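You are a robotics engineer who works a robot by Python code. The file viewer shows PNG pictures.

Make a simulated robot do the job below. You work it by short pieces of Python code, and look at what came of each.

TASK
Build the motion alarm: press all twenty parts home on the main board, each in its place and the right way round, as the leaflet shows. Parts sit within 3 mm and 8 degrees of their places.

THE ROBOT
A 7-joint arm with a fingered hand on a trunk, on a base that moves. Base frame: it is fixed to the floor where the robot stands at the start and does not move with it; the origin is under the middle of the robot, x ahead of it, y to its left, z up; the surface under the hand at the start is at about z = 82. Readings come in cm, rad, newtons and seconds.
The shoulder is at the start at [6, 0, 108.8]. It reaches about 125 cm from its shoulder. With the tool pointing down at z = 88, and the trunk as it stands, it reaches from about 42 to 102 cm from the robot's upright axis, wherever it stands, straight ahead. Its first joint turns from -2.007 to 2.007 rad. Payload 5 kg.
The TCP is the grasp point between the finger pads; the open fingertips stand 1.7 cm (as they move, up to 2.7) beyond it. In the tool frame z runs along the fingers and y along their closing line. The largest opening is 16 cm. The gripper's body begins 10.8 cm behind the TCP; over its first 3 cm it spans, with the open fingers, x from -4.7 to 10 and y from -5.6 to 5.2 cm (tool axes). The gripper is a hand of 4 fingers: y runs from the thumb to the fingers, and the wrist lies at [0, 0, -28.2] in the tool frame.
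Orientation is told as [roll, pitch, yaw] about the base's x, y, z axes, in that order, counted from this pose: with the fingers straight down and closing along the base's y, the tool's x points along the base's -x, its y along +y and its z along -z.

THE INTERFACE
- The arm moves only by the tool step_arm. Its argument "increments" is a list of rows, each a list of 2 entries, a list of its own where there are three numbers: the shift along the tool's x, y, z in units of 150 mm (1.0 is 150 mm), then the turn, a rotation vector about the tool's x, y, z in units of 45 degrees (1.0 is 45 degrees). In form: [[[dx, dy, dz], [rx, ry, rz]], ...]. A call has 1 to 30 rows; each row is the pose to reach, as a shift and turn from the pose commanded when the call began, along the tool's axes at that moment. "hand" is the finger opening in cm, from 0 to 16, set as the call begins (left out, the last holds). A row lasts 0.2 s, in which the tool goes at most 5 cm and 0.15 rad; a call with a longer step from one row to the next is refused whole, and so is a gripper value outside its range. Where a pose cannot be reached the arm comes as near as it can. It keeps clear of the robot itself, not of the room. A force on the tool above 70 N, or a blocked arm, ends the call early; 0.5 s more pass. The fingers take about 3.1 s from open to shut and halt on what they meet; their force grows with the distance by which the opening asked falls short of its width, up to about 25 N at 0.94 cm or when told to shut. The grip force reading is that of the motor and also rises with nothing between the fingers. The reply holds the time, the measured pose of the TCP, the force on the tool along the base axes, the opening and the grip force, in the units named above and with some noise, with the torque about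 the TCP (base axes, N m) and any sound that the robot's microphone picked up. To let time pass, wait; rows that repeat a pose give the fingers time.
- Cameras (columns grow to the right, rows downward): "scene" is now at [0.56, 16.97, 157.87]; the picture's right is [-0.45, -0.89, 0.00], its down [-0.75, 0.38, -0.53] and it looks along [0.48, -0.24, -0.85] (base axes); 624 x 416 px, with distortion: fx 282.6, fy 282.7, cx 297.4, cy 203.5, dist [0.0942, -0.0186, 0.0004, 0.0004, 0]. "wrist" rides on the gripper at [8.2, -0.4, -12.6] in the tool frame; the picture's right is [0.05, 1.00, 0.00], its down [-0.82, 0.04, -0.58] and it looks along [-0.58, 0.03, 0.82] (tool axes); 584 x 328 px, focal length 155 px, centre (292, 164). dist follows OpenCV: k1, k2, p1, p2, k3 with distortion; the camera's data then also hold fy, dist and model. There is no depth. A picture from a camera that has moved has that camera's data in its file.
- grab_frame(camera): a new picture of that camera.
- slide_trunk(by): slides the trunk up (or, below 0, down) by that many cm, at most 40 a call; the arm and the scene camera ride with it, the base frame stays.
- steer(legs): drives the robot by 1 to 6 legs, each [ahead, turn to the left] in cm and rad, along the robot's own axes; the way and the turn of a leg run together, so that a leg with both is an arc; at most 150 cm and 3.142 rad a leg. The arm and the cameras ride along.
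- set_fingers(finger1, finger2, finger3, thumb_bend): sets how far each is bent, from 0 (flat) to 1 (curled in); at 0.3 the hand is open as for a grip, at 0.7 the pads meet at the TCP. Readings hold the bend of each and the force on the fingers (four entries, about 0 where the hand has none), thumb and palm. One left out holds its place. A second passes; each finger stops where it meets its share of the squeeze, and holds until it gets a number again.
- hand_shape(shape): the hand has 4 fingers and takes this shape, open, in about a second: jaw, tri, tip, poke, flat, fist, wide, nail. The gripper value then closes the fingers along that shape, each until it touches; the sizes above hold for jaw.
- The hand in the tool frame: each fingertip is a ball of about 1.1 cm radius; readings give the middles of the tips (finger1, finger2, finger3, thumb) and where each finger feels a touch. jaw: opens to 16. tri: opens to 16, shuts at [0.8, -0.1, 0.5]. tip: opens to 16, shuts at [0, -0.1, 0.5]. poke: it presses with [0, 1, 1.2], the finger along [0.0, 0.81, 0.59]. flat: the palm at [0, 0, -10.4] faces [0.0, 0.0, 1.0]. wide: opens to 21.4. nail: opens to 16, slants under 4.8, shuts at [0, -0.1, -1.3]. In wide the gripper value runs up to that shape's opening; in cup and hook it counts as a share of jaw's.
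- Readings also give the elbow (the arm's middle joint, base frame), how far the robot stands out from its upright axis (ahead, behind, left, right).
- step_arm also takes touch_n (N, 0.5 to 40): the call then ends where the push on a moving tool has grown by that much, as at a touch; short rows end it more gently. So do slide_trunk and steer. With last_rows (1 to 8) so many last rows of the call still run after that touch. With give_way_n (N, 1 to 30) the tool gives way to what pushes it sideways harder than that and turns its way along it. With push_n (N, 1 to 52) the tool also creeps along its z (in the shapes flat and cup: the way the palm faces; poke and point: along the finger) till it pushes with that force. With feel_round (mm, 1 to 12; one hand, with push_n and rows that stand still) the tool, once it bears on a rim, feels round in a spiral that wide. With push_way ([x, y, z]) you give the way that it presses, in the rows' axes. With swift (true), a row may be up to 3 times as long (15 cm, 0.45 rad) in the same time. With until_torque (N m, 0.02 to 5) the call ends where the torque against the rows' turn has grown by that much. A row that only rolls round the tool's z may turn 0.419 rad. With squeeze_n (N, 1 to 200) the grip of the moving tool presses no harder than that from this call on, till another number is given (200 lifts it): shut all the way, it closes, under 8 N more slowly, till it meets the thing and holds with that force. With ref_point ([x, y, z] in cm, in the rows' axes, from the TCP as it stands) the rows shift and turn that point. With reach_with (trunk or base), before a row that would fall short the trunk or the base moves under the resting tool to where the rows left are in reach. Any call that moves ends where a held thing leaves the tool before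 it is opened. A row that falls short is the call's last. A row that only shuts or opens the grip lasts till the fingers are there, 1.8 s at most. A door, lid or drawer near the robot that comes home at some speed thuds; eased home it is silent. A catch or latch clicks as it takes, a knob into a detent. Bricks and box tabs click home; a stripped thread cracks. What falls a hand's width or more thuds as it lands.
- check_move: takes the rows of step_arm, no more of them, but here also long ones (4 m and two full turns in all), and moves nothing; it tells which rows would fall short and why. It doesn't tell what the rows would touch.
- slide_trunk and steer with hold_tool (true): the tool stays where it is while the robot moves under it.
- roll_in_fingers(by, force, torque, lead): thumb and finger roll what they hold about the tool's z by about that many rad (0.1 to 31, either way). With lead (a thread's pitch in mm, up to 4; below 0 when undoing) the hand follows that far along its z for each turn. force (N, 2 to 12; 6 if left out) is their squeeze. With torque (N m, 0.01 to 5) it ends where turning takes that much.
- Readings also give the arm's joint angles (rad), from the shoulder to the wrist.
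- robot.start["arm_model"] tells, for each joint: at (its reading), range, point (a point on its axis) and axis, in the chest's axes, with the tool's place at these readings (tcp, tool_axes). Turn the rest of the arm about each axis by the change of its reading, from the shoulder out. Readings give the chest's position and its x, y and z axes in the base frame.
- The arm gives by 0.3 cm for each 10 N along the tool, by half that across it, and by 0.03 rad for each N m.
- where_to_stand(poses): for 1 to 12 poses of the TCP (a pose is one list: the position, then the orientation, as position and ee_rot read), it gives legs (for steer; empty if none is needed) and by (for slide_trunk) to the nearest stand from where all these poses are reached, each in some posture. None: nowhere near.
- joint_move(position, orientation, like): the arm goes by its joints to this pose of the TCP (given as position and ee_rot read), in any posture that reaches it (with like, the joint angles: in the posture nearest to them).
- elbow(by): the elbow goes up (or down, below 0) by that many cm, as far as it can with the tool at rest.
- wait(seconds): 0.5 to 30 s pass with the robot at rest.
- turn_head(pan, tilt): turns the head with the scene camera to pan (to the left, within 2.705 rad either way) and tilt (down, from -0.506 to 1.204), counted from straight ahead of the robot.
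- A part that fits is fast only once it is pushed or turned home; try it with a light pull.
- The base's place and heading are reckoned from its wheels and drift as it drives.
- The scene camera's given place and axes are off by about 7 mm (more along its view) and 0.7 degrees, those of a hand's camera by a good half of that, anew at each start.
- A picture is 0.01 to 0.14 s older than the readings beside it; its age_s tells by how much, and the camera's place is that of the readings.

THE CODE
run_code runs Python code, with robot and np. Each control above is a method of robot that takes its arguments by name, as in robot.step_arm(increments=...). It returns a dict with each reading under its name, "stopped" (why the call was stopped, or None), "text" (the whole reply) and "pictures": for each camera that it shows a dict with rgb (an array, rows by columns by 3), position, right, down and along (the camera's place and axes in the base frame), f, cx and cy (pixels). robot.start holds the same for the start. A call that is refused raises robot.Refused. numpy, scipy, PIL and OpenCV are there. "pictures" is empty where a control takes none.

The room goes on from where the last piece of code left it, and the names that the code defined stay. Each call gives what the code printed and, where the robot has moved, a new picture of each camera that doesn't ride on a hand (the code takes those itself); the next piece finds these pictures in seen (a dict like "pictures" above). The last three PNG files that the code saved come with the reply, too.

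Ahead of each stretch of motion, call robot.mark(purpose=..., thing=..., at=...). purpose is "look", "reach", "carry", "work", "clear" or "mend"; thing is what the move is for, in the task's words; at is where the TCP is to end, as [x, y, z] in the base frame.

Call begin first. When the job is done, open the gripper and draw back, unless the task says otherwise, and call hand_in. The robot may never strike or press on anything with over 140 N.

Request:
begin()

```text
The code runs in /workdir/runs/start0.
clock: 0.0
position: [63.3, -23.74, 111.31]
ee_rot: [0.001, 0.001, -0.001]
ft_force: [-0.6, 1.1, 0.7]
ft_torque: [0.04, -0.01, 0.03]
gripper_width: 15.98
grasp_force: 0.0
shape: jaw
bend: [0.3, 0.3, 0.3, 0.3]
finger forces: [0.1, 0.1, 0.1, 0.0, 0.1, 0.0]
fingertips: [[3.02, 9.0, 0.66], [-0.05, 8.98, 0.63], [-2.98, 9.0, 0.7], [0.04, -9.18, 0.41]]
joint angles: [0.702, 0.312, 0.382, 1.721, -0.126, 1.131, -1.852]
elbow: [21.78, -11.0, 155.14]
trunk travel left (down, up): [-44.3, 54.7]
robot x, y, heading: [-0.09, 0.01, -0.003]
stands out: [69.2, 31.0, 35.0, 35.0]
chest position: [0.03, 0.01, 108.89]
chest axes: [[1.0, 0.0, -0.0001], [0.0, 1.0, 0.0], [0.0001, 0.0, 1.0]]
head pan, tilt: [-0.471, 1.007]
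at 0 s; pictures: scene
```

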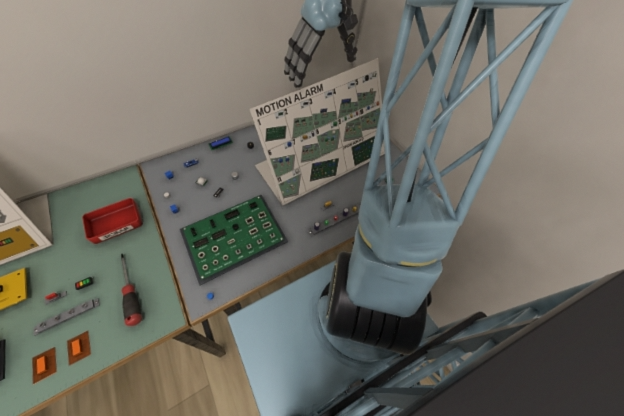

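```python
import numpy as np, cv2
from PIL import Image
print(robot.start.keys())
print(robot.start['arm_model'])
s=robot.grab_frame(camera='scene'); w=robot.grab_frame(camera='wrist')
print(s.keys())
def P(r,c): return r['pictures'][c]
for r,c in((s,'scene'),(w,'wrist')):
    p=P(r,c); print({k:v for k,v in p.items() if k!='rgb'})
Image.fromarray(P(s,'scene')['rgb']).crop((130,40,410,330)).resize((1120,1160),Image.LANCZOS).save('a.png')
Image.fromarray(P(w,'wrist')['rgb']).resize((584*2,328*2),Image.LANCZOS).save('b.png')
```

```text
dict_keys(['stopped', 'text', 'clock', 'position', 'ee_rot', 'ft_force', 'ft_torque', 'gripper_width', 'grasp_force', 'shape', 'bend', 'finger forces', 'fingertips', 'joint angles', 'elbow', 'trunk travel left (down, up)', 'robot x, y, heading', 'stands out', 'chest position', 'chest axes', 'head pan, tilt', 'pictures', 'arm_model'])
{'at': [0.7011, 0.31241, 0.3824, 1.72177, -0.12601, 1.13167, -1.85249], 'range': [[-1.95477, 1.95477], [-0.31416, 2.70526], [-2.56563, 2.56563], [0.03491, 2.56563], [-2.86234, 2.86234], [-2.00713, 2.00713], [-3.00197, 3.00197]], 'point': [[5.99, 0.0, -9.99], [5.99, 0.0, 0.01], [9.51, -2.96, 14.26], [21.67, -11.12, 46.28], [36.09, -15.86, 43.89], [63.34, -23.73, 30.58], [63.34, -23.72, 23.58]], 'axis': [[0.0001, 0.0, -1.0], [0.645, 0.7642, 0.0], [0.2348, -0.1982, 0.9516], [0.3271, 0.938, 0.1147], [0.8696, -0.2513, -0.425], [0.278, 0.9606, 0.001], [0.0006, 0.0008, -1.0]], 'slides': [False, False, False, False, False, False, False], 'tcp': [63.35, -23.71, 2.41], 'tool_axes': [[-1.0, 0.0, -0.0006], [0.0, 1.0, 0.0008], [0.0006, 0.0008, -1.0]]}
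dict_keys(['stopped', 'text', 'taken', 'pictures'])
{'position': array([  0.56,  16.97, 157.87]), 'right': array([-0.4543, -0.8909,  0.    ]), 'down': array([-0.7534,  0.3842, -0.5336]), 'along': array([ 0.4753, -0.2424, -0.8458]), 'f': 282.6, 'cx': 297.4, 'cy': 203.5, 'fy': 282.7, 'dist': array([ 0.0942, -0.0186,  0.0004,  0.0004,  0.    ]), 'model': 'radial', 'age_s': 0.031}
{'position': array([ 55.11, -24.2 , 123.68]), 'right': array([-0.0502,  0.9988,  0.0021]), 'down': array([0.8156, 0.0398, 0.5773]), 'along': array([ 0.5764,  0.0308, -0.8166]), 'f': 154.7, 'cx': 292.0, 'cy': 164.0, 'age_s': 0.051}
at 0 s; pictures: a.png, b.png
```

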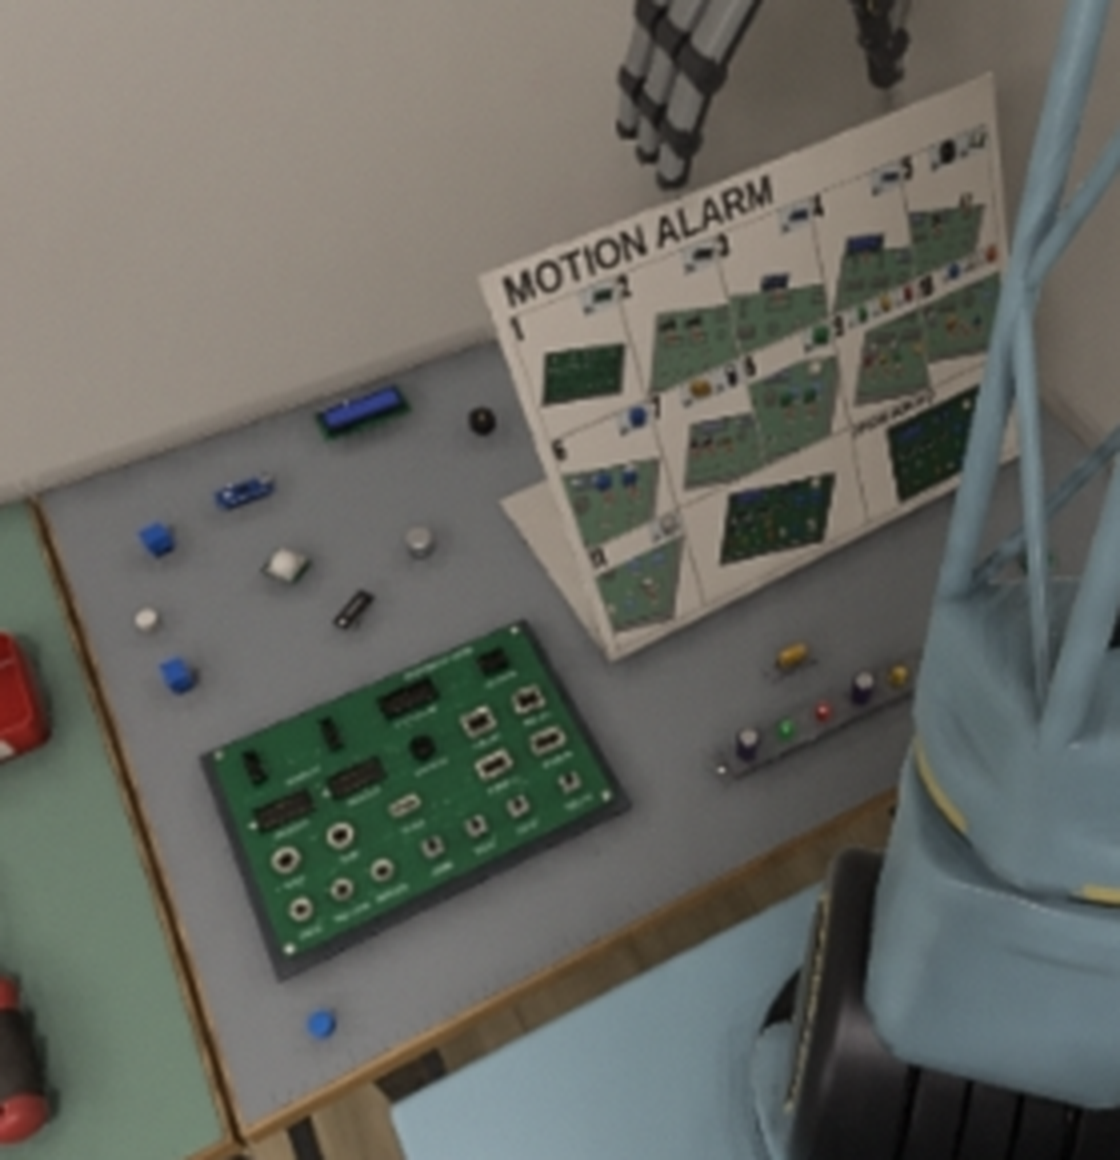

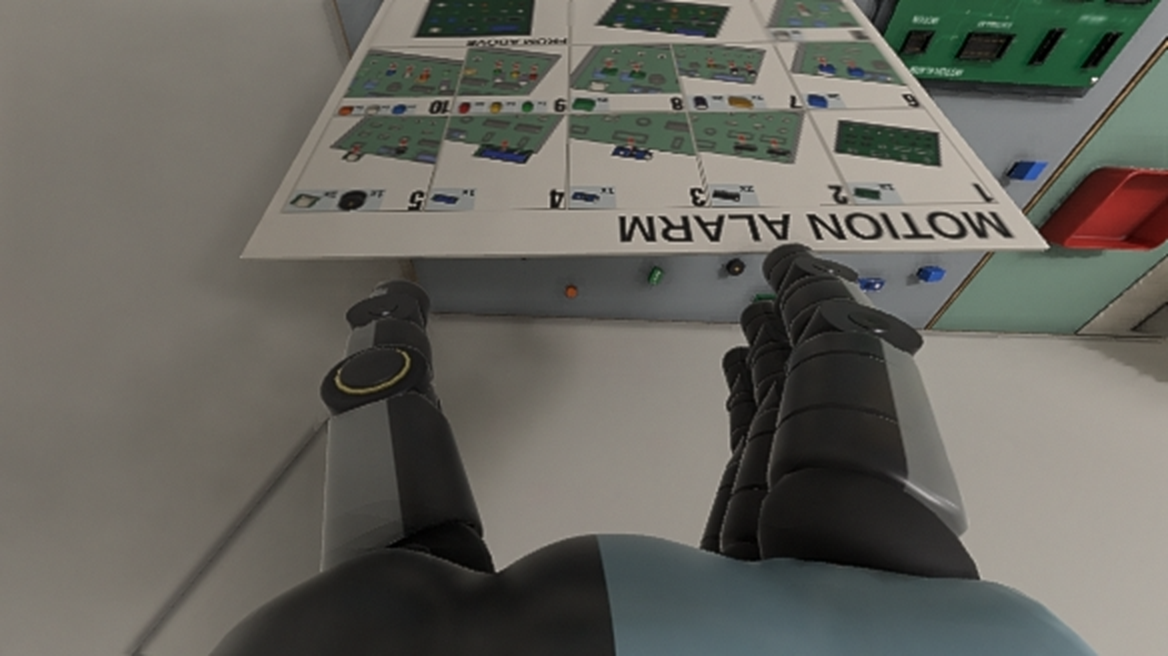

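```python
from scipy.spatial.transform import Rotation as Rot
import pickle,time
def grab(cam,n=6):
    ps=[robot.grab_frame(camera=cam)['pictures'][cam] for _ in range(n)]
    p=dict(ps[-1]); p['rgb']=np.mean([q['rgb'].astype(float) for q in ps],0)
    for k in('position','right','down','along'): p[k]=np.mean([q[k] for q in ps],0)
    return p
def Kof(p):
    return np.array([[p['f'],0,p['cx']],[0,p.get('fy',p['f']),p['cy']],[0,0,1.]]), np.array(p.get('dist',np.zeros(5)),float)
def Rof(p):
    R=np.array([p['right'],p['down'],p['along']],float); u,_,vt=np.linalg.svd(R); return u@vt
def proj(p,X):
    X=np.atleast_2d(np.array(X,float)); K,d=Kof(p); Xc=(X-p['position'])@Rof(p).T
    x=Xc[:,0]/Xc[:,2]; y=Xc[:,1]/Xc[:,2]; r2=x*x+y*y; g=1+d[0]*r2+d[1]*r2*r2
    xd=x*g+2*d[2]*x*y+d[3]*(r2+2*x*x); yd=y*g+d[2]*(r2+2*y*y)+2*d[3]*x*y
    return np.c_[K[0,0]*xd+K[0,2],K[1,1]*yd+K[1,2]]
def ray(p,uv):
    K,d=Kof(p); n=cv2.undistortPoints(np.array(uv,float).reshape(-1,1,2),K,d).reshape(-1,2)
    v=np.c_[n,np.ones(len(n))]@Rof(p); return v/np.linalg.norm(v,axis=1)[:,None]
def onz(p,uv,z):
    v=ray(p,uv); t=(z-p['position'][2])/v[:,2]; return p['position']+v*t[:,None]
def tri(obs):
    A=np.zeros((3,3));b=np.zeros(3)
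    for p,uv in obs:
        v=ray(p,uv)[0]; M=np.eye(3)-np.outer(v,v); A+=M; b+=M@p['position']
    X=np.linalg.solve(A,b); return X,[np.round(proj(p,X)[0]-uv,1) for p,uv in obs]
def save(a,name,sc=1):
    a=np.clip(a,0,255).astype(np.uint8)
    if sc!=1: a=cv2.resize(a,None,fx=sc,fy=sc,interpolation=cv2.INTER_CUBIC)
    Image.fromarray(a).save(name)
def crop(p,box,sc,name,rot=False,gain=1.0):
    a=p['rgb'][box[1]:box[3],box[0]:box[2]].astype(np.float32)*gain
    a=cv2.resize(a,None,fx=sc,fy=sc,interpolation=cv2.INTER_CUBIC)
    if rot: a=a[::-1,::-1]
    save(a,name)
def ortho(p,x0,x1,y0,y1,z,ppc,name=None,grid=None,gain=1.0):
    # up = +x, left = +y
    xs=np.arange(x1,x0,-1/ppc); ys=np.arange(y1,y0,-1/ppc)
    X,Y=np.meshgrid(xs,ys,indexing='ij'); pts=np.c_[X.ravel(),Y.ravel(),np.full(X.size,z)]
    uv=proj(p,pts).astype(np.float32).reshape(X.shape+(2,))
    front=((pts-p['position'])@p['along']>0).reshape(X.shape)
    a=cv2.remap(p['rgb'].astype(np.float32),uv[...,0],uv[...,1],cv2.INTER_CUBIC)*gain; a[~front]=0
    a=np.ascontiguousarray(np.clip(a,0,255).astype(np.uint8))
    if grid:
        for x in np.arange(np.ceil(x0/grid)*grid,x1,grid):
            r=int(round((x1-x)*ppc)); cv2.putText(a,'%g'%round(x,2),(2,r+4),0,0.45,(255,255,0),1)
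            for y in np.arange(np.ceil(y0/grid)*grid,y1,grid):
                c=int(round((y1-y)*ppc)); cv2.drawMarker(a,(c,r),(255,255,0),0,5,1)
        for y in np.arange(np.ceil(y0/grid)*grid,y1,grid):
            c=int(round((y1-y)*ppc)); cv2.putText(a,'%g'%round(y,2),(c-10,12),0,0.45,(255,255,0),1)
    if name: save(a,name)
    return a
S0=grab('scene',12); W0=grab('wrist',12)
ortho(S0,25,85,-55,35,82,14,'a.png',5,1.3)
crop(W0,(110,0,584,180),3,'b.png',True,1.3)
print(tri([(S0,(250,109)),(W0,(524,123))]))
print(tri([(S0,(378,58)),(W0,(121,129))]))
print(tri([(S0,(169,175)),(W0,(465,137))]))
print(tri([(S0,(250,145)),(W0,(368,133))]))
print(tri([(S0,(184.5,229)),(W0,(547,40))]))
```

```text
(array([ 59.82051035,   0.47766996, 108.08534631]), [array([0.3, 0.4]), array([0.7, 1.1])])
(array([ 61.97882658, -40.72935556, 109.02675401]), [array([ 0.3, -0.4]), array([ 1.6, -0.3])])
(array([72.52960428, 28.12815262, 81.84903555]), [array([0.3, 0.4]), array([0.2, 0.5])])
(array([72.80677218, -0.96669037, 82.07664587]), [array([0.8, 0.7]), array([0.6, 1.2])])
(array([50.00067264, 28.94448438, 82.54576666]), [array([0.2, 0.2]), array([0.2, 0.4])])
at 0 s; pictures: a.png, b.png
```

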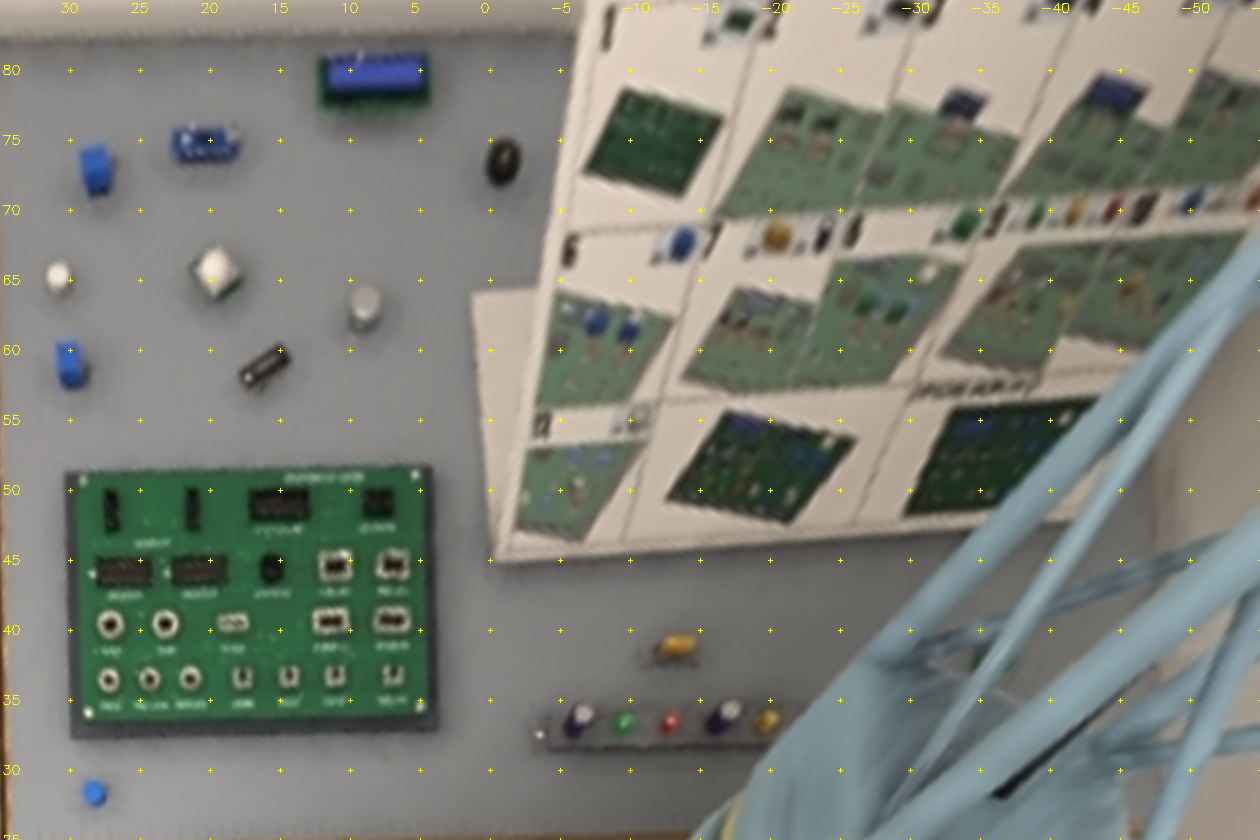

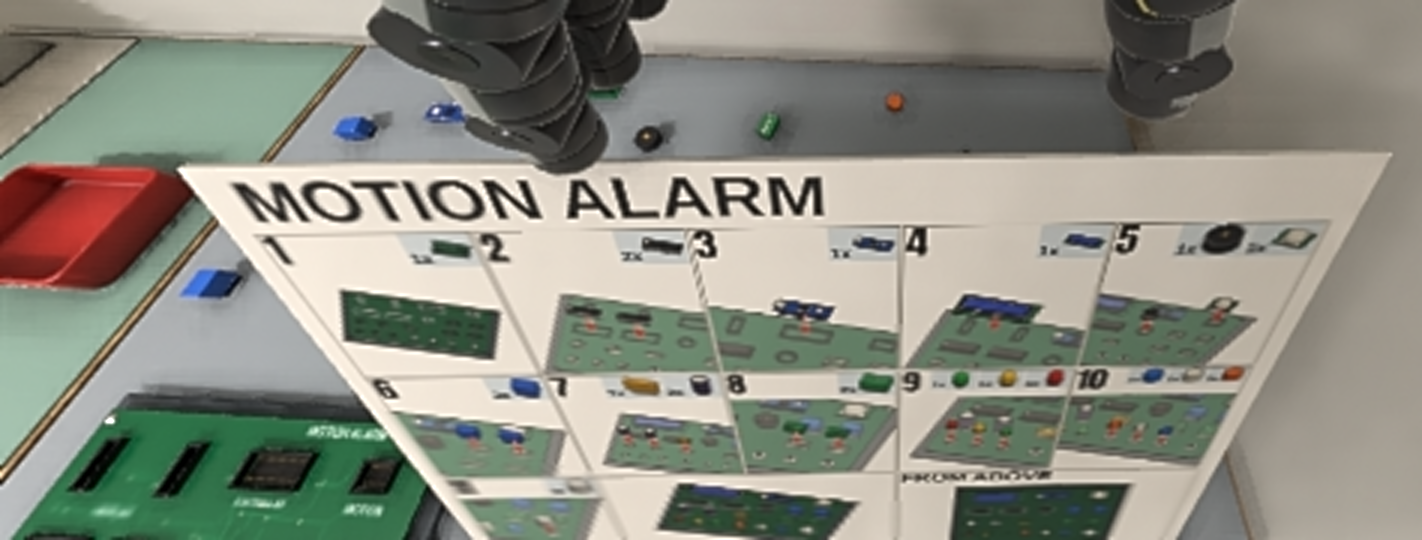

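```python
R0=np.diag([-1.,1,-1])
def Rm(rpy): return Rot.from_euler('xyz',rpy).as_matrix()@R0
def rpy(R): return Rot.from_matrix(R@R0).as_euler('xyz')
def Ryaw(deg,pitch=0,roll=0): return Rm(np.radians([roll,pitch,deg]))
class St: pass
st=St(); st.p=np.array(robot.start['position'],float); st.R=Rm(robot.start['ee_rot']); st.r=robot.start
LOG=[]
def brief(r):
    print('t',r['clock'],'pos',r['position'],'rot°',np.round(np.degrees(r['ee_rot']),1),'F',r['ft_force'],'w',r['gripper_width'],'gf',r['grasp_force'],'stop',r['stopped'])
    for l in r['text'].split('\n'):
        k=l.split(':')[0]
        if k not in('clock','position','ee_rot','ft_force','ft_torque','gripper_width','grasp_force','shape','bend','finger forces','fingertips','joint angles','elbow','trunk travel left (down, up)','robot x, y, heading','stands out','chest position','chest axes','head pan, tilt'): print('  >>',l)
def sync(r): st.p=np.array(r['position'],float); st.R=Rm(r['ee_rot']); st.r=r
def rows_of(poses):
    return [[list(map(float,st.R.T@(p-st.p)/15)),list(map(float,Rot.from_matrix(st.R.T@R).as_rotvec()/(np.pi/4)))] for p,R in poses]
def path(wps,v=4.0,w=0.13,blend=3.0,ease=True):
    # wps: list of (p,R); rounded corners, eased ends
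    P=[st.p]+[np.array(a,float) for a,_ in wps]; Rs=[st.R]+[b for _,b in wps]
    rv=[Rot.from_matrix(R@st.R.T).as_rotvec() for R in Rs]
    Q=np.array([np.r_[p/v,r/w] for p,r in zip(P,rv)])
    def nrm(d): return np.maximum(np.linalg.norm(d[...,:3],axis=-1),np.linalg.norm(d[...,3:],axis=-1))
    pts=[Q[0]]
    for i in range(1,len(Q)-1):
        a,b,c=Q[i-1],Q[i],Q[i+1]; la,lc=max(nrm(b-a),1e-6),max(nrm(c-b),1e-6)
        A=b+(a-b)*min(0.5,blend/v/la); C=b+(c-b)*min(0.5,blend/v/lc)
        for t in np.linspace(0,1,12): pts.append((1-t)**2*A+2*t*(1-t)*b+t*t*C)
    pts.append(Q[-1]); pts=np.array(pts); s=np.r_[0,np.cumsum(nrm(np.diff(pts,axis=0)))]; L=s[-1]
    if ease and L>0.3:
        n=int(np.ceil(L+1.3)); wt=np.ones(n); wt[0]=0.55; wt[-1]=0.35
        if n>2: wt[-2]=0.8
    else: n=max(1,int(np.ceil(L))); wt=np.ones(n)
    ss=np.cumsum(wt)/wt.sum()*L
    out=[]
    for x in ss:
        q=np.array([np.interp(x,s,pts[:,k]) for k in range(6)])
        out.append((q[:3]*v,Rot.from_rotvec(q[3:]*w).as_matrix()@st.R))
    out[-1]=(P[-1],Rs[-1])
    return out
def run(poses,quiet=False,**kw):
    r=None
    while poses:
        ch,poses=poses[:30],poses[30:]
        r=robot.step_arm(increments=rows_of(ch),**kw)
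        LOG.append({k:v for k,v in r.items() if k!='pictures'})
        if r['stopped'] or 'push_n' in kw or 'give_way_n' in kw: sync(r); break
        st.p,st.R=ch[-1]; st.r=r
    if not quiet: brief(r)
    return r
def go(wps,v=4.0,w=0.13,blend=3.0,**kw): return run(path(wps,v,w,blend),**kw)
def chk(wps):
    print(robot.check_move(increments=rows_of([(np.array(p,float),R) for p,R in wps]))['text'])
print(robot.where_to_stand(poses=[[28.5,28.3,83,0,0,0],[33,-6,84,0,0,0],[37,-36,83,0,0,0],[78.5,8,83,0,0,0],[77,-22,83,0,0,0],[36,7,84,0,0,0]])['text'])
robot.mark(purpose='look',thing='leaflet',at=[48.3,-23.7,116])
go([((63.3,-23.7,116),Ryaw(0))])
r=robot.steer(legs=[[-15,0]]); sync(r); print(r['text'])
S1=grab('scene',12); W1=grab('wrist',12)
crop(W1,(0,0,584,328),2.4,'b.png',True,1.2)
ortho(S1,22,85,-55,35,82,14,'a.png',5,1.3)
```

```text
legs: [[0.0, -0.262]]
by: -20.0
t 1.1 pos [63.38, -23.62, 115.95] rot° [ 0.1  0.  -0.1] F [-0.7, -0.1, -0.4] w 15.98 gf 0.0 stop None
  >> joints allow a turn about the tool's z of: [5.061, -1.222]
clock: 2.9
position: [48.55, -23.87, 115.93]
ee_rot: [0.002, 0.0, -0.007]
ft_force: [-0.4, 0.2, 0.0]
ft_torque: [0.01, -0.02, 0.0]
gripper_width: 15.98
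grasp_force: 0.1
shape: jaw
bend: [0.3, 0.3, 0.3, 0.3]
finger forces: [0.1, 0.0, 0.0, 0.1, 0.1, 0.0]
fingertips: [[3.01, 8.96, 0.64], [-0.02, 8.96, 0.57], [-2.99, 9.03, 0.6], [0.04, -9.18, 0.41]]
joint angles: [0.703, 0.283, 0.384, 1.656, -0.11, 1.225, -1.866]
elbow: [5.97, -10.25, 155.63]
trunk travel left (down, up): [-44.3, 54.7]
robot x, y, heading: [-14.69, -0.41, -0.005]
stands out: [69.0, 31.0, 35.0, 35.0]
chest position: [-14.51, 0.03, 108.83]
chest axes: [[1.0, -0.0044, -0.0002], [0.0044, 1.0, 0.0], [0.0002, 0.0, 1.0]]
head pan, tilt: [-0.471, 1.009]
at 3 s; pictures: scene, b.png, a.png
```

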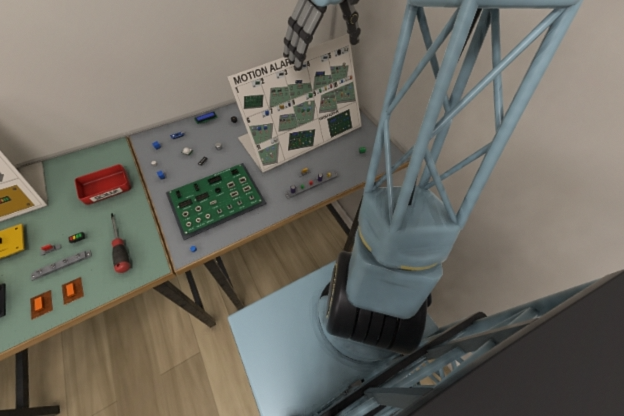

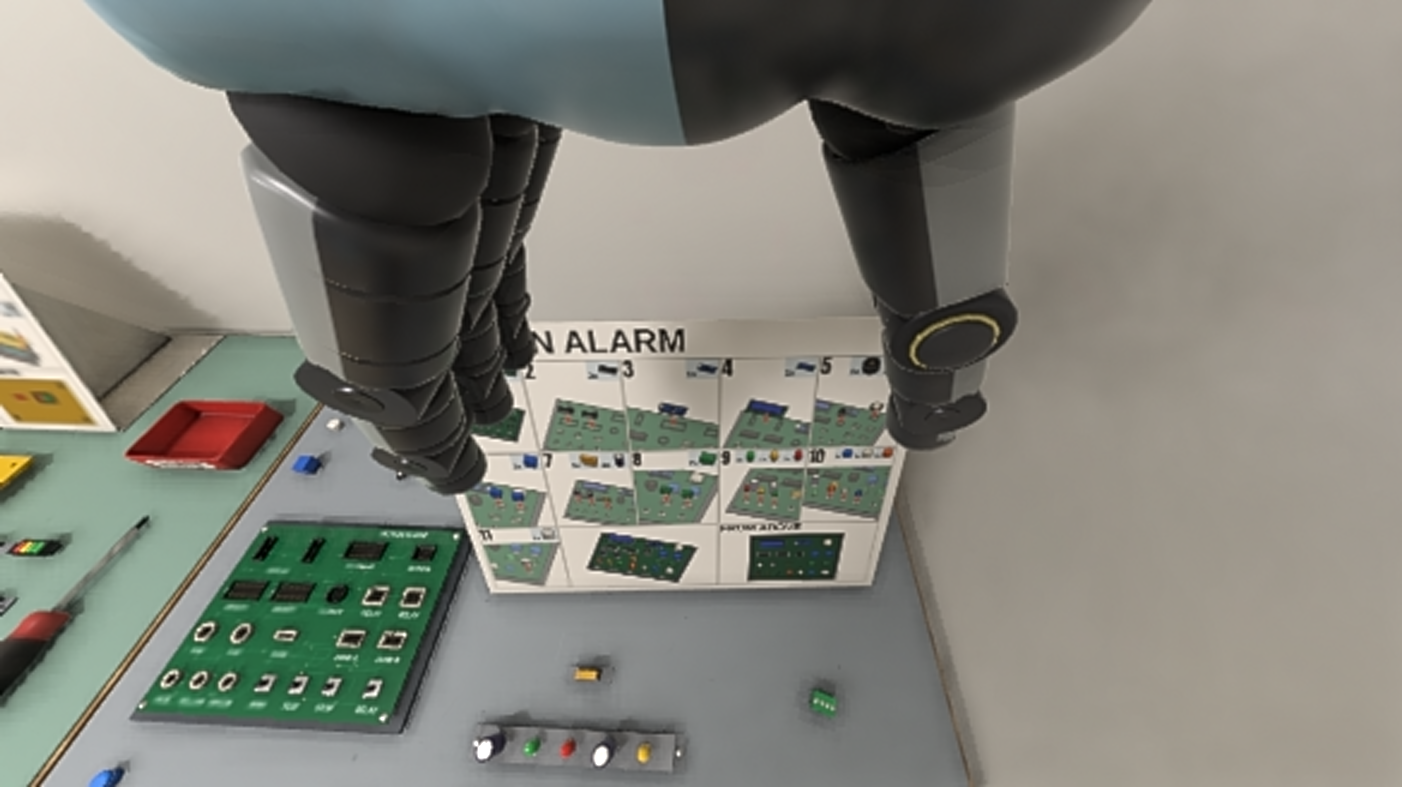

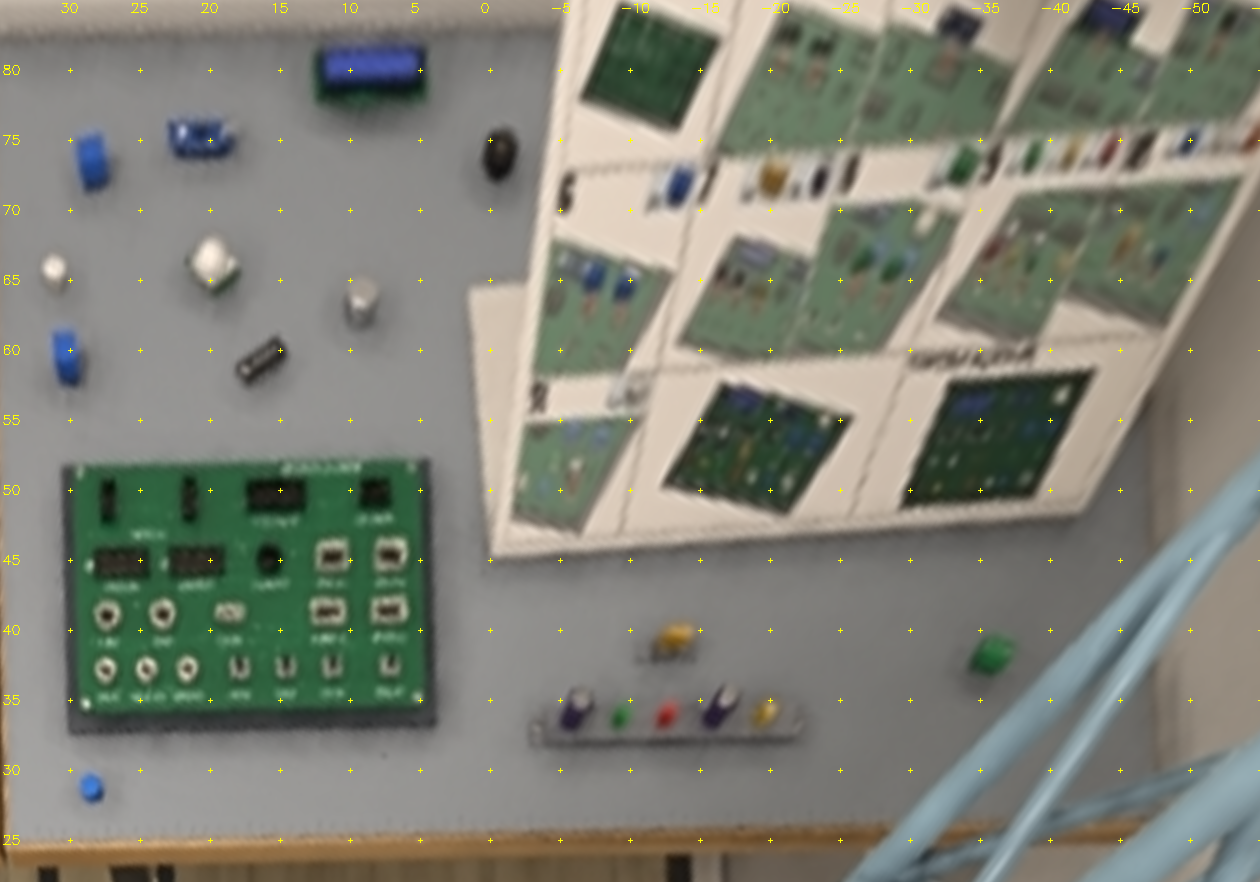

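```python
def w1(u,v): return (584-u/2.4-0.5,328-v/2.4-0.5)
def gridcrop(p,box,sc,name,gain=1.0,step=10):
    a=cv2.resize(p['rgb'][box[1]:box[3],box[0]:box[2]].astype(np.float32)*gain,None,fx=sc,fy=sc,interpolation=cv2.INTER_CUBIC)
    a=np.ascontiguousarray(np.clip(a,0,255).astype(np.uint8))
    for u in range(-(-box[0]//step)*step,box[2],step):
        c=int((u-box[0]+0.5)*sc); cv2.putText(a,str(u),(c-10,12),0,0.4,(255,255,0),1)
        for v in range(-(-box[1]//step)*step,box[3],step): cv2.drawMarker(a,(c,int((v-box[1]+0.5)*sc)),(255,255,0),0,4,1)
    for v in range(-(-box[1]//step)*step,box[3],step): cv2.putText(a,str(v),(0,int((v-box[1]+0.5)*sc)+4),0,0.4,(255,255,0),1)
    if name: save(a,name)
    return a
BL,e=tri([(S1,(262,171)),(S0,(282.7,204.7)),(W1,w1(491,593))]);print(BL,e)
BR,e=tri([(S1,(361,127)),(W1,w1(873,586))]);print(BR,e)
TL,e=tri([(S1,(227,76)),(S0,(250,109)),(W0,(524,123))]);print(TL,e)
TR,e=tri([(S1,(348.5,35)),(S0,(378,58)),(W0,(121,129))]);print(TR,e)
ex=(BR-BL+TR-TL); ex[2]=0; ex/=np.linalg.norm(ex); es=(TL-BL+TR-BR); es-=ex*(es@ex); es/=np.linalg.norm(es); en=np.cross(ex,es)
print(ex,es,en); LC=(BL+BR)/2
print([(X-LC)@np.c_[ex,es,en] for X in(BL,BR,TL,TR)])
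RL=np.c_[-es,-ex,-en]; print(np.linalg.det(RL),np.degrees(rpy(RL)))
def lp(s,u=0,d=3.8): return LC+es*s+ex*u+en*d
print(lp(29),lp(20.3),lp(11.7))
chk([(lp(29),RL),(lp(20.3),RL),(lp(11.7),RL)])
```

```text
[45.24898665 -0.50279582 81.74142619] [array([1.5, 1.1]), array([-0.2, -0.5]), array([1.1, 1.5])]
[ 47.96166031 -42.92232992  81.68329412] [array([ 2. , -0.4]), array([2.9, 1.4])]
[ 59.95086444   0.66816402 108.20893225] [array([1.5, 1.2]), array([-0.6, -0. ]), array([2.7, 2.8])]
[ 61.94444457 -40.51155616 108.91323105] [array([ 1.1, -1.4]), array([-0.4,  0.3]), array([ 4.6, -0.9])]
[ 0.05620641 -0.99841917  0.        ] [0.47241834 0.02659498 0.88097311] [-0.87958044 -0.04951634  0.47316633]
[array([-21.25247285,  -0.05107864,   0.15653046]), array([21.25247285,  0.05107864, -0.15653046]), array([-21.59524181,  30.24266082,  -0.30940263]), array([19.63143222, 30.70975905,  0.30940263])]
1.0 [  0.         -61.75997298   3.22208814]
[ 56.96304953 -21.1294705  109.05861245] [ 52.85301001 -21.36084683 101.39414638] [ 48.79021232 -21.58956367  93.81777762]
every row is in reach
fingertips at the last pose, as now bent (base frame): [[47.4, -12.7, 90.9], [48.8, -12.6, 93.5], [50.2, -12.5, 96.1], [49.7, -30.8, 93.6]]
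at 3 s; pictures: scene
```

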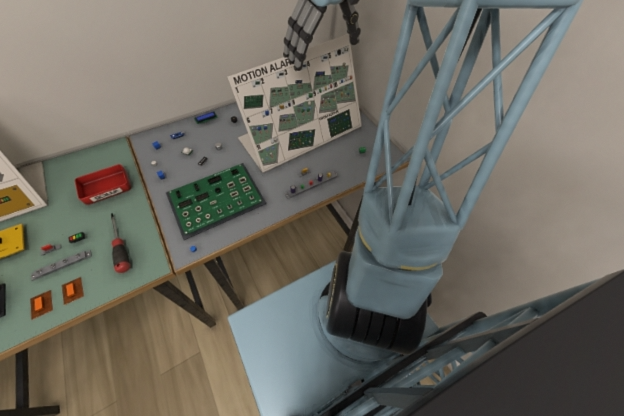

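```python
robot.mark(purpose='look',thing='leaflet',at=list(lp(28.5,0,4.2)))
go([(lp(28.5,0,4.2),RL)])
L1=grab('wrist',16)
crop(L1,(0,0,584,200),2.6,'b.png',True,1.1)
print(st.r['joint angles'])
```

```text
t 6.6 pos [56.66, -21.17, 108.71] rot° [ -0.3 -61.8   3.7] F [-0.2, 0.5, -0.2] w 15.98 gf 0.1 stop None
  >> joints allow a turn about the tool's z of: [4.363, -1.92]
[1.639, 0.796, 1.468, 2.276, 0.56, -0.318, -2.927]
at 7 s; pictures: scene, b.png
```

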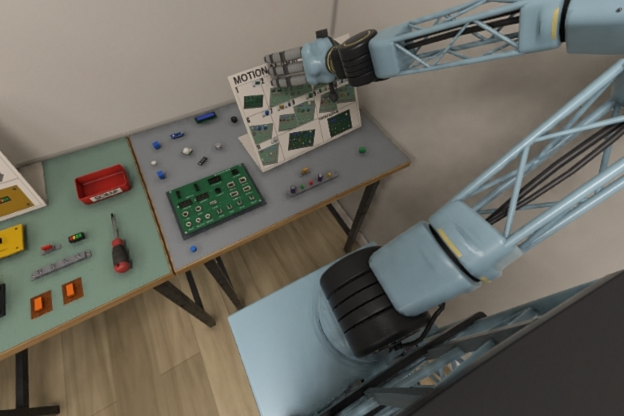

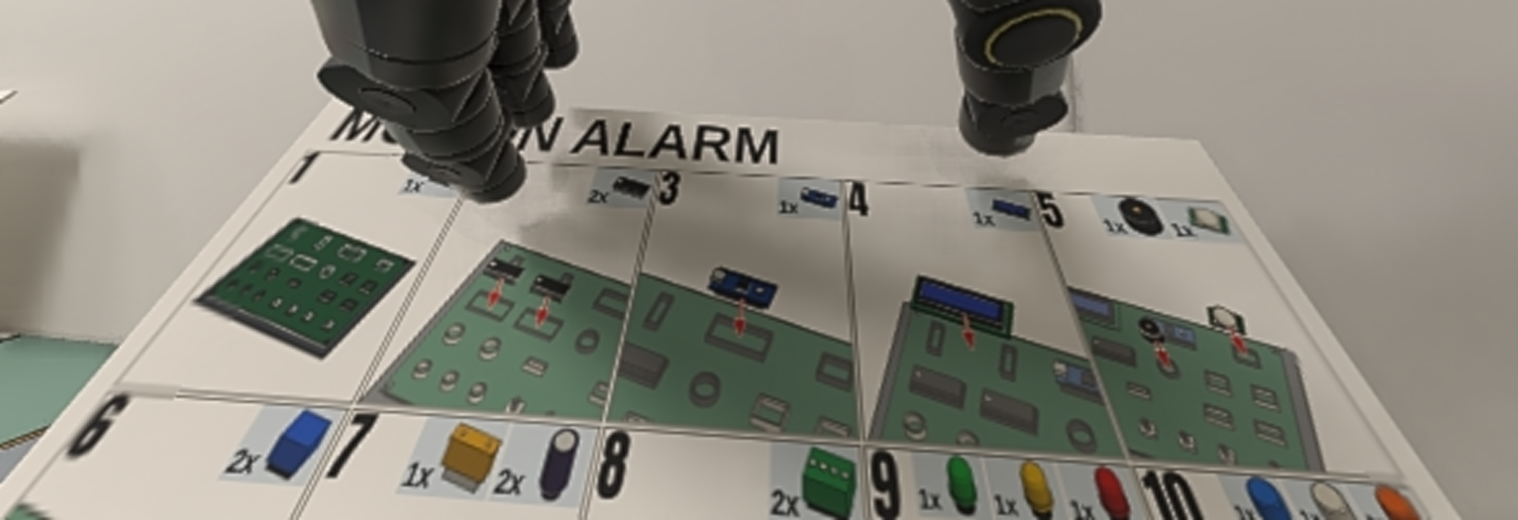

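```python
print(st.r['text'])
def leaf(p,u0,u1,s0,s1,ppc,name=None,gain=1.2):
    us=np.arange(u0,u1,1/ppc); ss=np.arange(s1,s0,-1/ppc); S_,U=np.meshgrid(ss,us,indexing='ij')
    pts=LC+S_.ravel()[:,None]*es+U.ravel()[:,None]*ex
    uv=proj(p,pts).astype(np.float32).reshape(U.shape+(2,))
    a=cv2.remap(p['rgb'].astype(np.float32),uv[...,0],uv[...,1],cv2.INTER_LANCZOS4)*gain
    if name: save(a,name)
    return a
a=leaf(L1,-13,4,15,28,80,'a.png',1.4); leaf(L1,3,21,15,28,80,'b.png',1.4)
S2=grab('scene',8)
save(S2['rgb']*1.2,'c.png',2)
print(onz(S2,[(410,163),(385,129),(174,273),(128,137)],81.5))
print(onz(S2,[(384,208),(355,240),(365,230)],0))
```

```text
clock: 6.6
position: [56.66, -21.17, 108.71]
ee_rot: [-0.005, -1.079, 0.065]
ft_force: [-0.2, 0.5, -0.2]
ft_torque: [-0.03, 0.02, 0.0]
gripper_width: 15.98
grasp_force: 0.1
shape: jaw
bend: [0.3, 0.3, 0.3, 0.3]
finger forces: [0.1, 0.0, 0.0, 0.0, 0.0, 0.0]
fingertips: [[3.01, 8.96, 0.64], [-0.02, 8.96, 0.57], [-2.99, 9.03, 0.6], [0.04, -9.18, 0.41]]
joint angles: [1.639, 0.796, 1.468, 2.276, 0.56, -0.318, -2.927]
elbow: [-6.65, -36.24, 143.46]
joints allow a turn about the tool's z of: [4.363, -1.92]
trunk travel left (down, up): [-44.3, 54.7]
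robot x, y, heading: [-14.66, -0.41, -0.003]
stands out: [74.4, 31.0, 35.0, 45.6]
chest position: [-14.5, 0.03, 108.8]
chest axes: [[1.0, -0.0043, 0.0], [0.0043, 1.0, 0.0], [0.0, 0.0, 1.0]]
head pan, tilt: [-0.471, 1.007]
[[ 25.71041238 -47.13817854  81.5       ]
 [ 43.18486026 -49.53288227  81.5       ]
 [ 24.35285382  34.95427681  81.5       ]
 [ 82.08084735  36.3267261   81.5       ]]
[[ 45.75544829 -76.90401115   0.        ]
 [ 35.20489    -47.68787989   0.        ]
 [ 38.08026124 -56.94030779   0.        ]]
at 7 s; pictures: a.png, b.png, c.png
```

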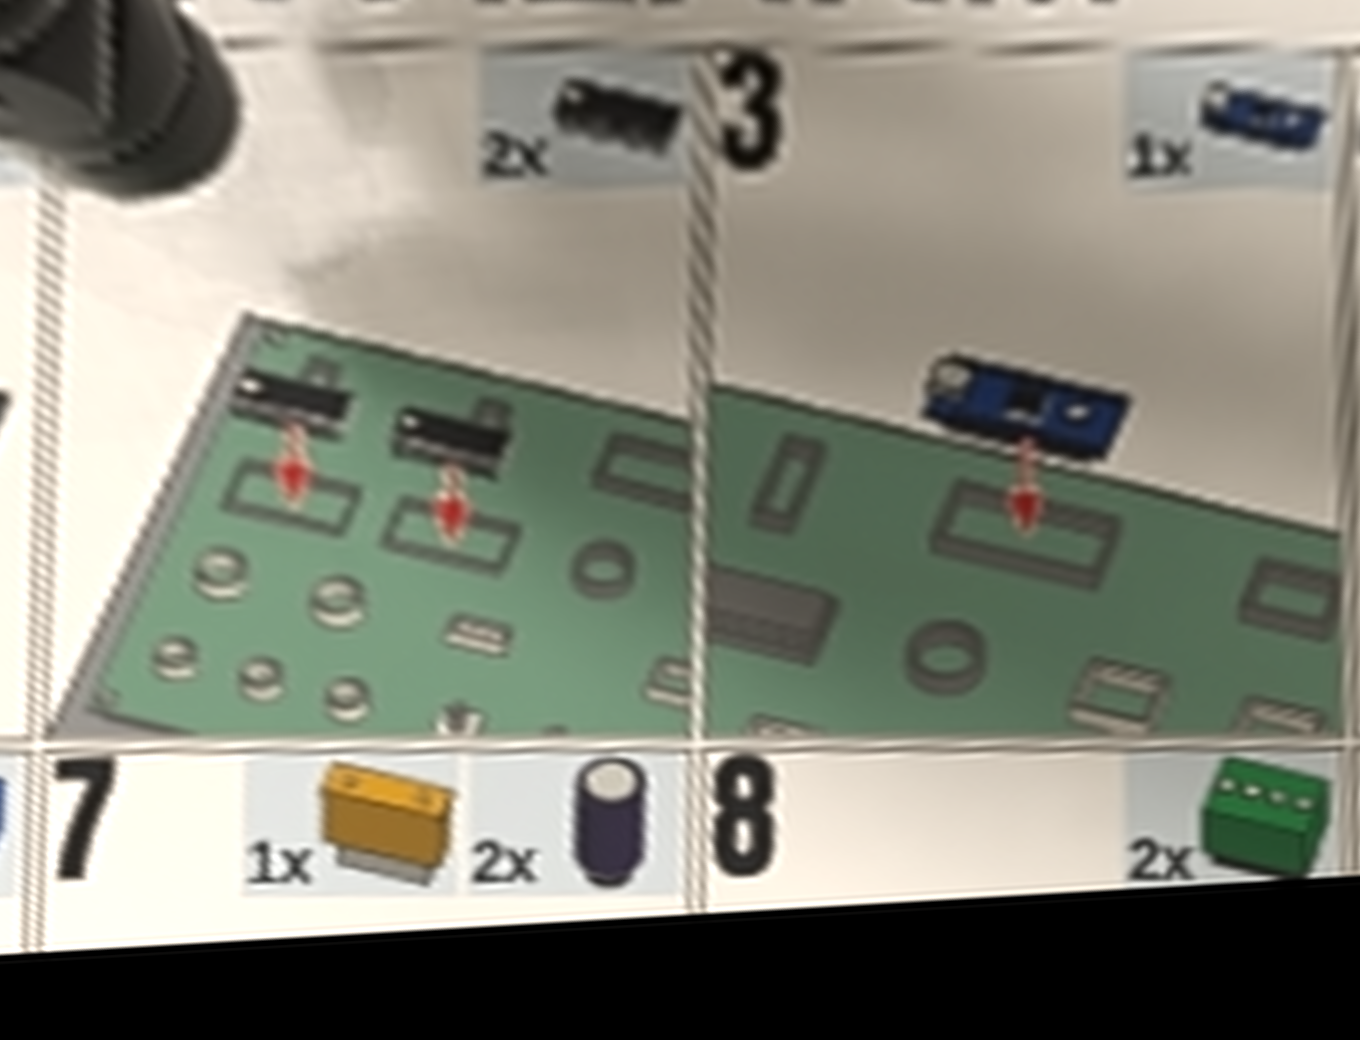

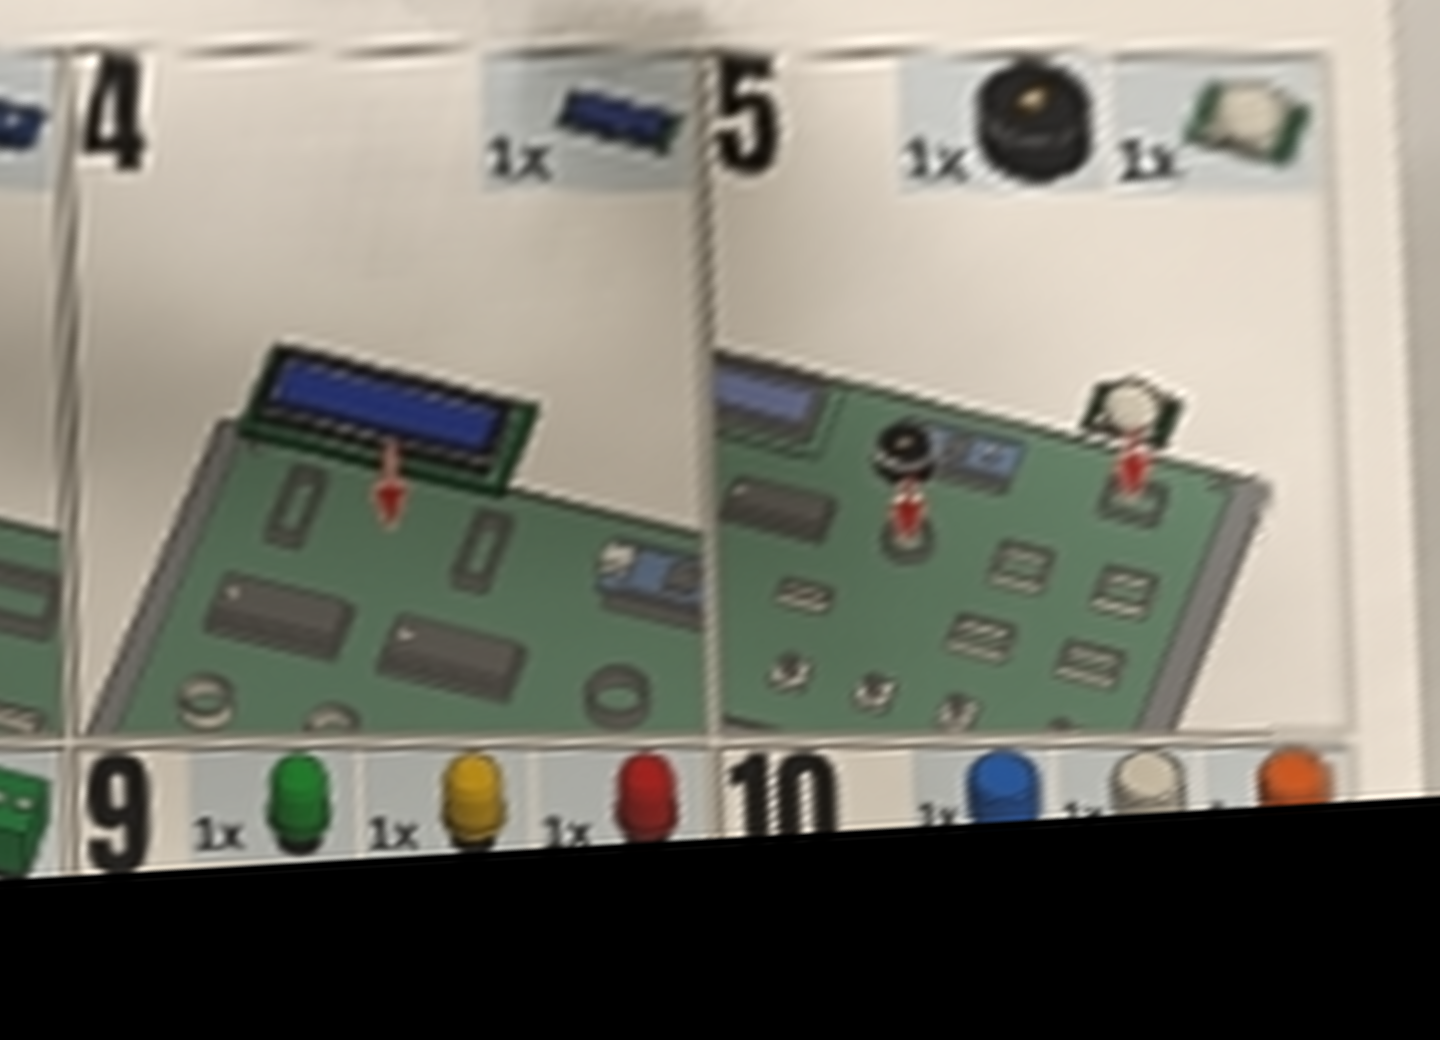

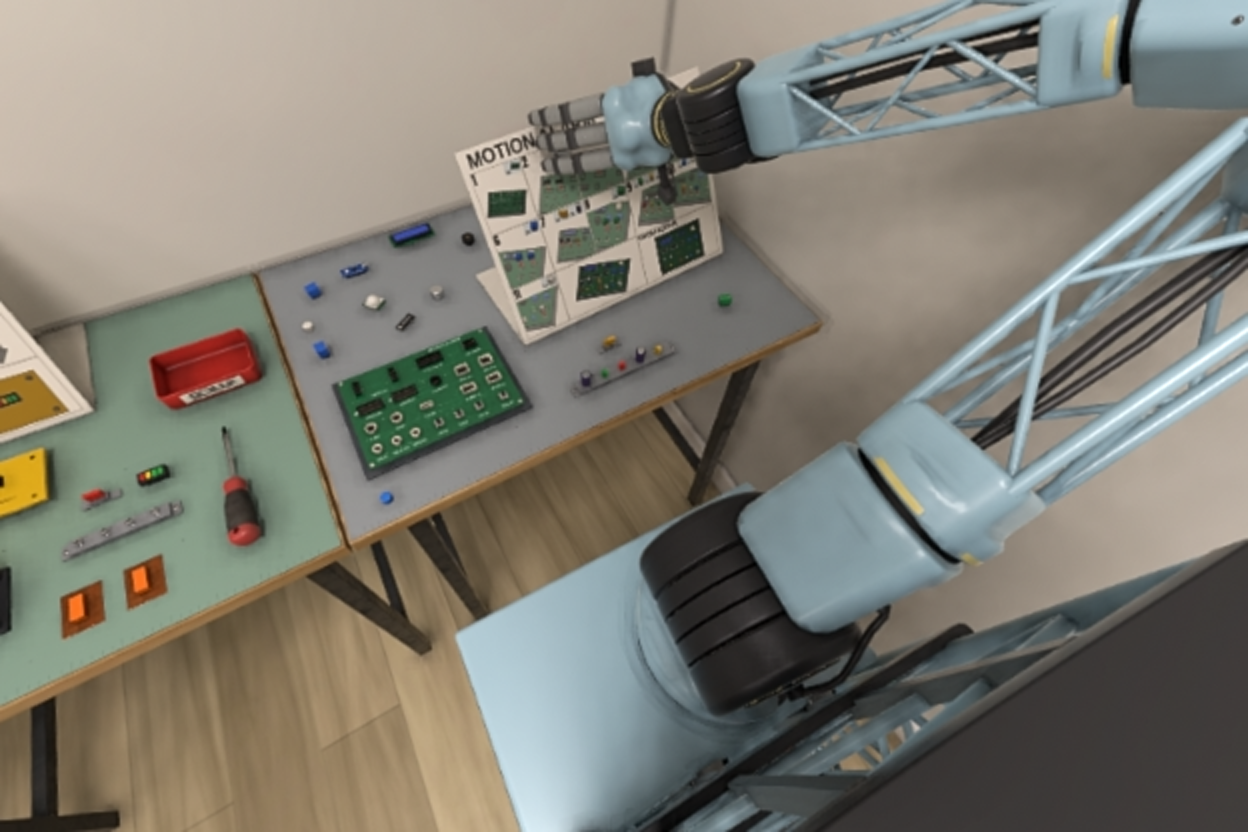

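```python
AM=robot.start['arm_model']; qa=np.array(AM['at']); AP=np.array(AM['point']); AX=np.array(AM['axis']); AX/=np.linalg.norm(AX,axis=1)[:,None]; QR=np.array(AM['range'])
def fk(q,r=None):
    r=r or st.r; C=np.array(r['chest position']); CA=np.array(r['chest axes']).T
    R=CA.copy(); t=C.copy(); pts=[];axs=[]
    for i in range(7):
        pts.append(R@AP[i]+t); axs.append(R@AX[i])
        Ri=Rot.from_rotvec(AX[i]*(q[i]-qa[i])).as_matrix(); t=t+R@(AP[i]-Ri@AP[i]); R=R@Ri
    return R@np.array(AM['tcp'])+t, R@np.array(AM['tool_axes']).T, np.array(pts),np.array(axs)
def ik(q,p,R,r=None,n=30):
    q=np.array(q,float)
    for _ in range(n):
        P_,R_,pts,axs=fk(q,r); e=np.r_[(p-P_)/100,Rot.from_matrix(R@R_.T).as_rotvec()]
        J=np.r_[np.cross(axs,(P_-pts)/100).T,axs.T]
        q=np.clip(q+J.T@np.linalg.solve(J@J.T+1e-5*np.eye(6),e),QR[:,0],QR[:,1])
        if np.abs(e).max()<1e-5: break
    return q,np.abs(e).max()
def sim(poses,q=None,r=None,every=3):
    q=np.array(q if q is not None else st.r['joint angles'])
    for i,(p,R) in enumerate(poses):
        q,e=ik(q,p,R,r)
        if i%every==0 or i==len(poses)-1: print(np.round(q,2),'elb',np.round(fk(q,r)[2][3],1),'err',round(e,4))
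    return q
print(fk(st.r['joint angles'])[0],fk(st.r['joint angles'])[2][3])
RL2=Ryaw(3.2,-42)
def lpose(scam,R,u=0,clear=2.3):
    # place so nearest fingertip is 'clear' off the sheet and camera's top-centre ray region covers s=scam
    tips=np.array([[3,9.1,.6],[-3,9.1,.6],[0,-9.3,.4],[3,-9.3,.4]])@R.T
    d=clear+1.1-(tips@en).min()
    cam=R@np.array([8.2,-.4,-12.6]); v=R@np.array([-0.09,0,1.]); t=-(d+cam@en)/(v@en); s=(cam+t*v)@es
    return LC+es*(scam-s)+ex*u+en*d
for s_ in(13.5,5): print(lpose(s_,RL2,-2))
sim(path([(lpose(13.5,RL2,-2),RL2),(lpose(5,RL2,-2),RL2)]),every=1)
```

```text
[ 56.72251292 -21.2280373  108.7086358 ] [ -6.81922851 -36.19597664 143.4114079 ]
[ 52.53823439 -19.37540059 103.51484646]
[ 48.52267854 -19.60145793  96.02657501]
[ 1.63  0.71  1.43  2.28  0.63 -0.26 -2.92] elb [ -6.4 -33.  146.4] err 0.0
[ 1.57  0.53  1.32  2.27  0.75 -0.12 -2.92] elb [ -4.4 -26.4 151.2] err 0.0
[ 1.41  0.38  1.1   2.26  0.83  0.02 -2.92] elb [ -1.5 -19.6 154.4] err 0.0
[ 1.42  0.44  1.11  2.31  0.81 -0.05 -2.94] elb [ -1.4 -22.4 153.1] err 0.0
[ 1.47  0.54  1.16  2.35  0.77 -0.14 -2.96] elb [ -1.9 -26.5 150.8] err 0.0
[ 1.48  0.58  1.17  2.37  0.74 -0.18 -2.97] elb [ -2.1 -28.2 149.7] err 0.0
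at 7 s; pictures: none, as the robot has not moved
```

```python
p=lpose(12.5,RL2,0)
robot.mark(purpose='look',thing='leaflet',at=list(p))
go([(p,RL2)],w=0.1)
print(st.r['joint angles'],st.r['elbow'],st.r['stands out'])
L2=grab('wrist',16)
leaf(L2,-21.5,-4,7,19,80,'a.png',1.4); leaf(L2,-5,12.5,7,19,80,'b.png',1.4); leaf(L2,3.5,21,7,19,80,'c.png',1.4);
```

```text
t 8.2 pos [52.22, -21.42, 102.59] rot° [ -0.1 -42.2   3.6] F [-1.0, -0.8, 0.0] w 15.98 gf 0.0 stop None
  >> joints allow a turn about the tool's z of: [5.585, -2.269]
[1.386, 0.387, 1.035, 2.239, 0.625, 0.059, -2.745] [-1.16, -19.69, 154.22] [70.6, 31.0, 35.0, 35.0]
at 8 s; pictures: scene, a.png, b.png, c.png
```

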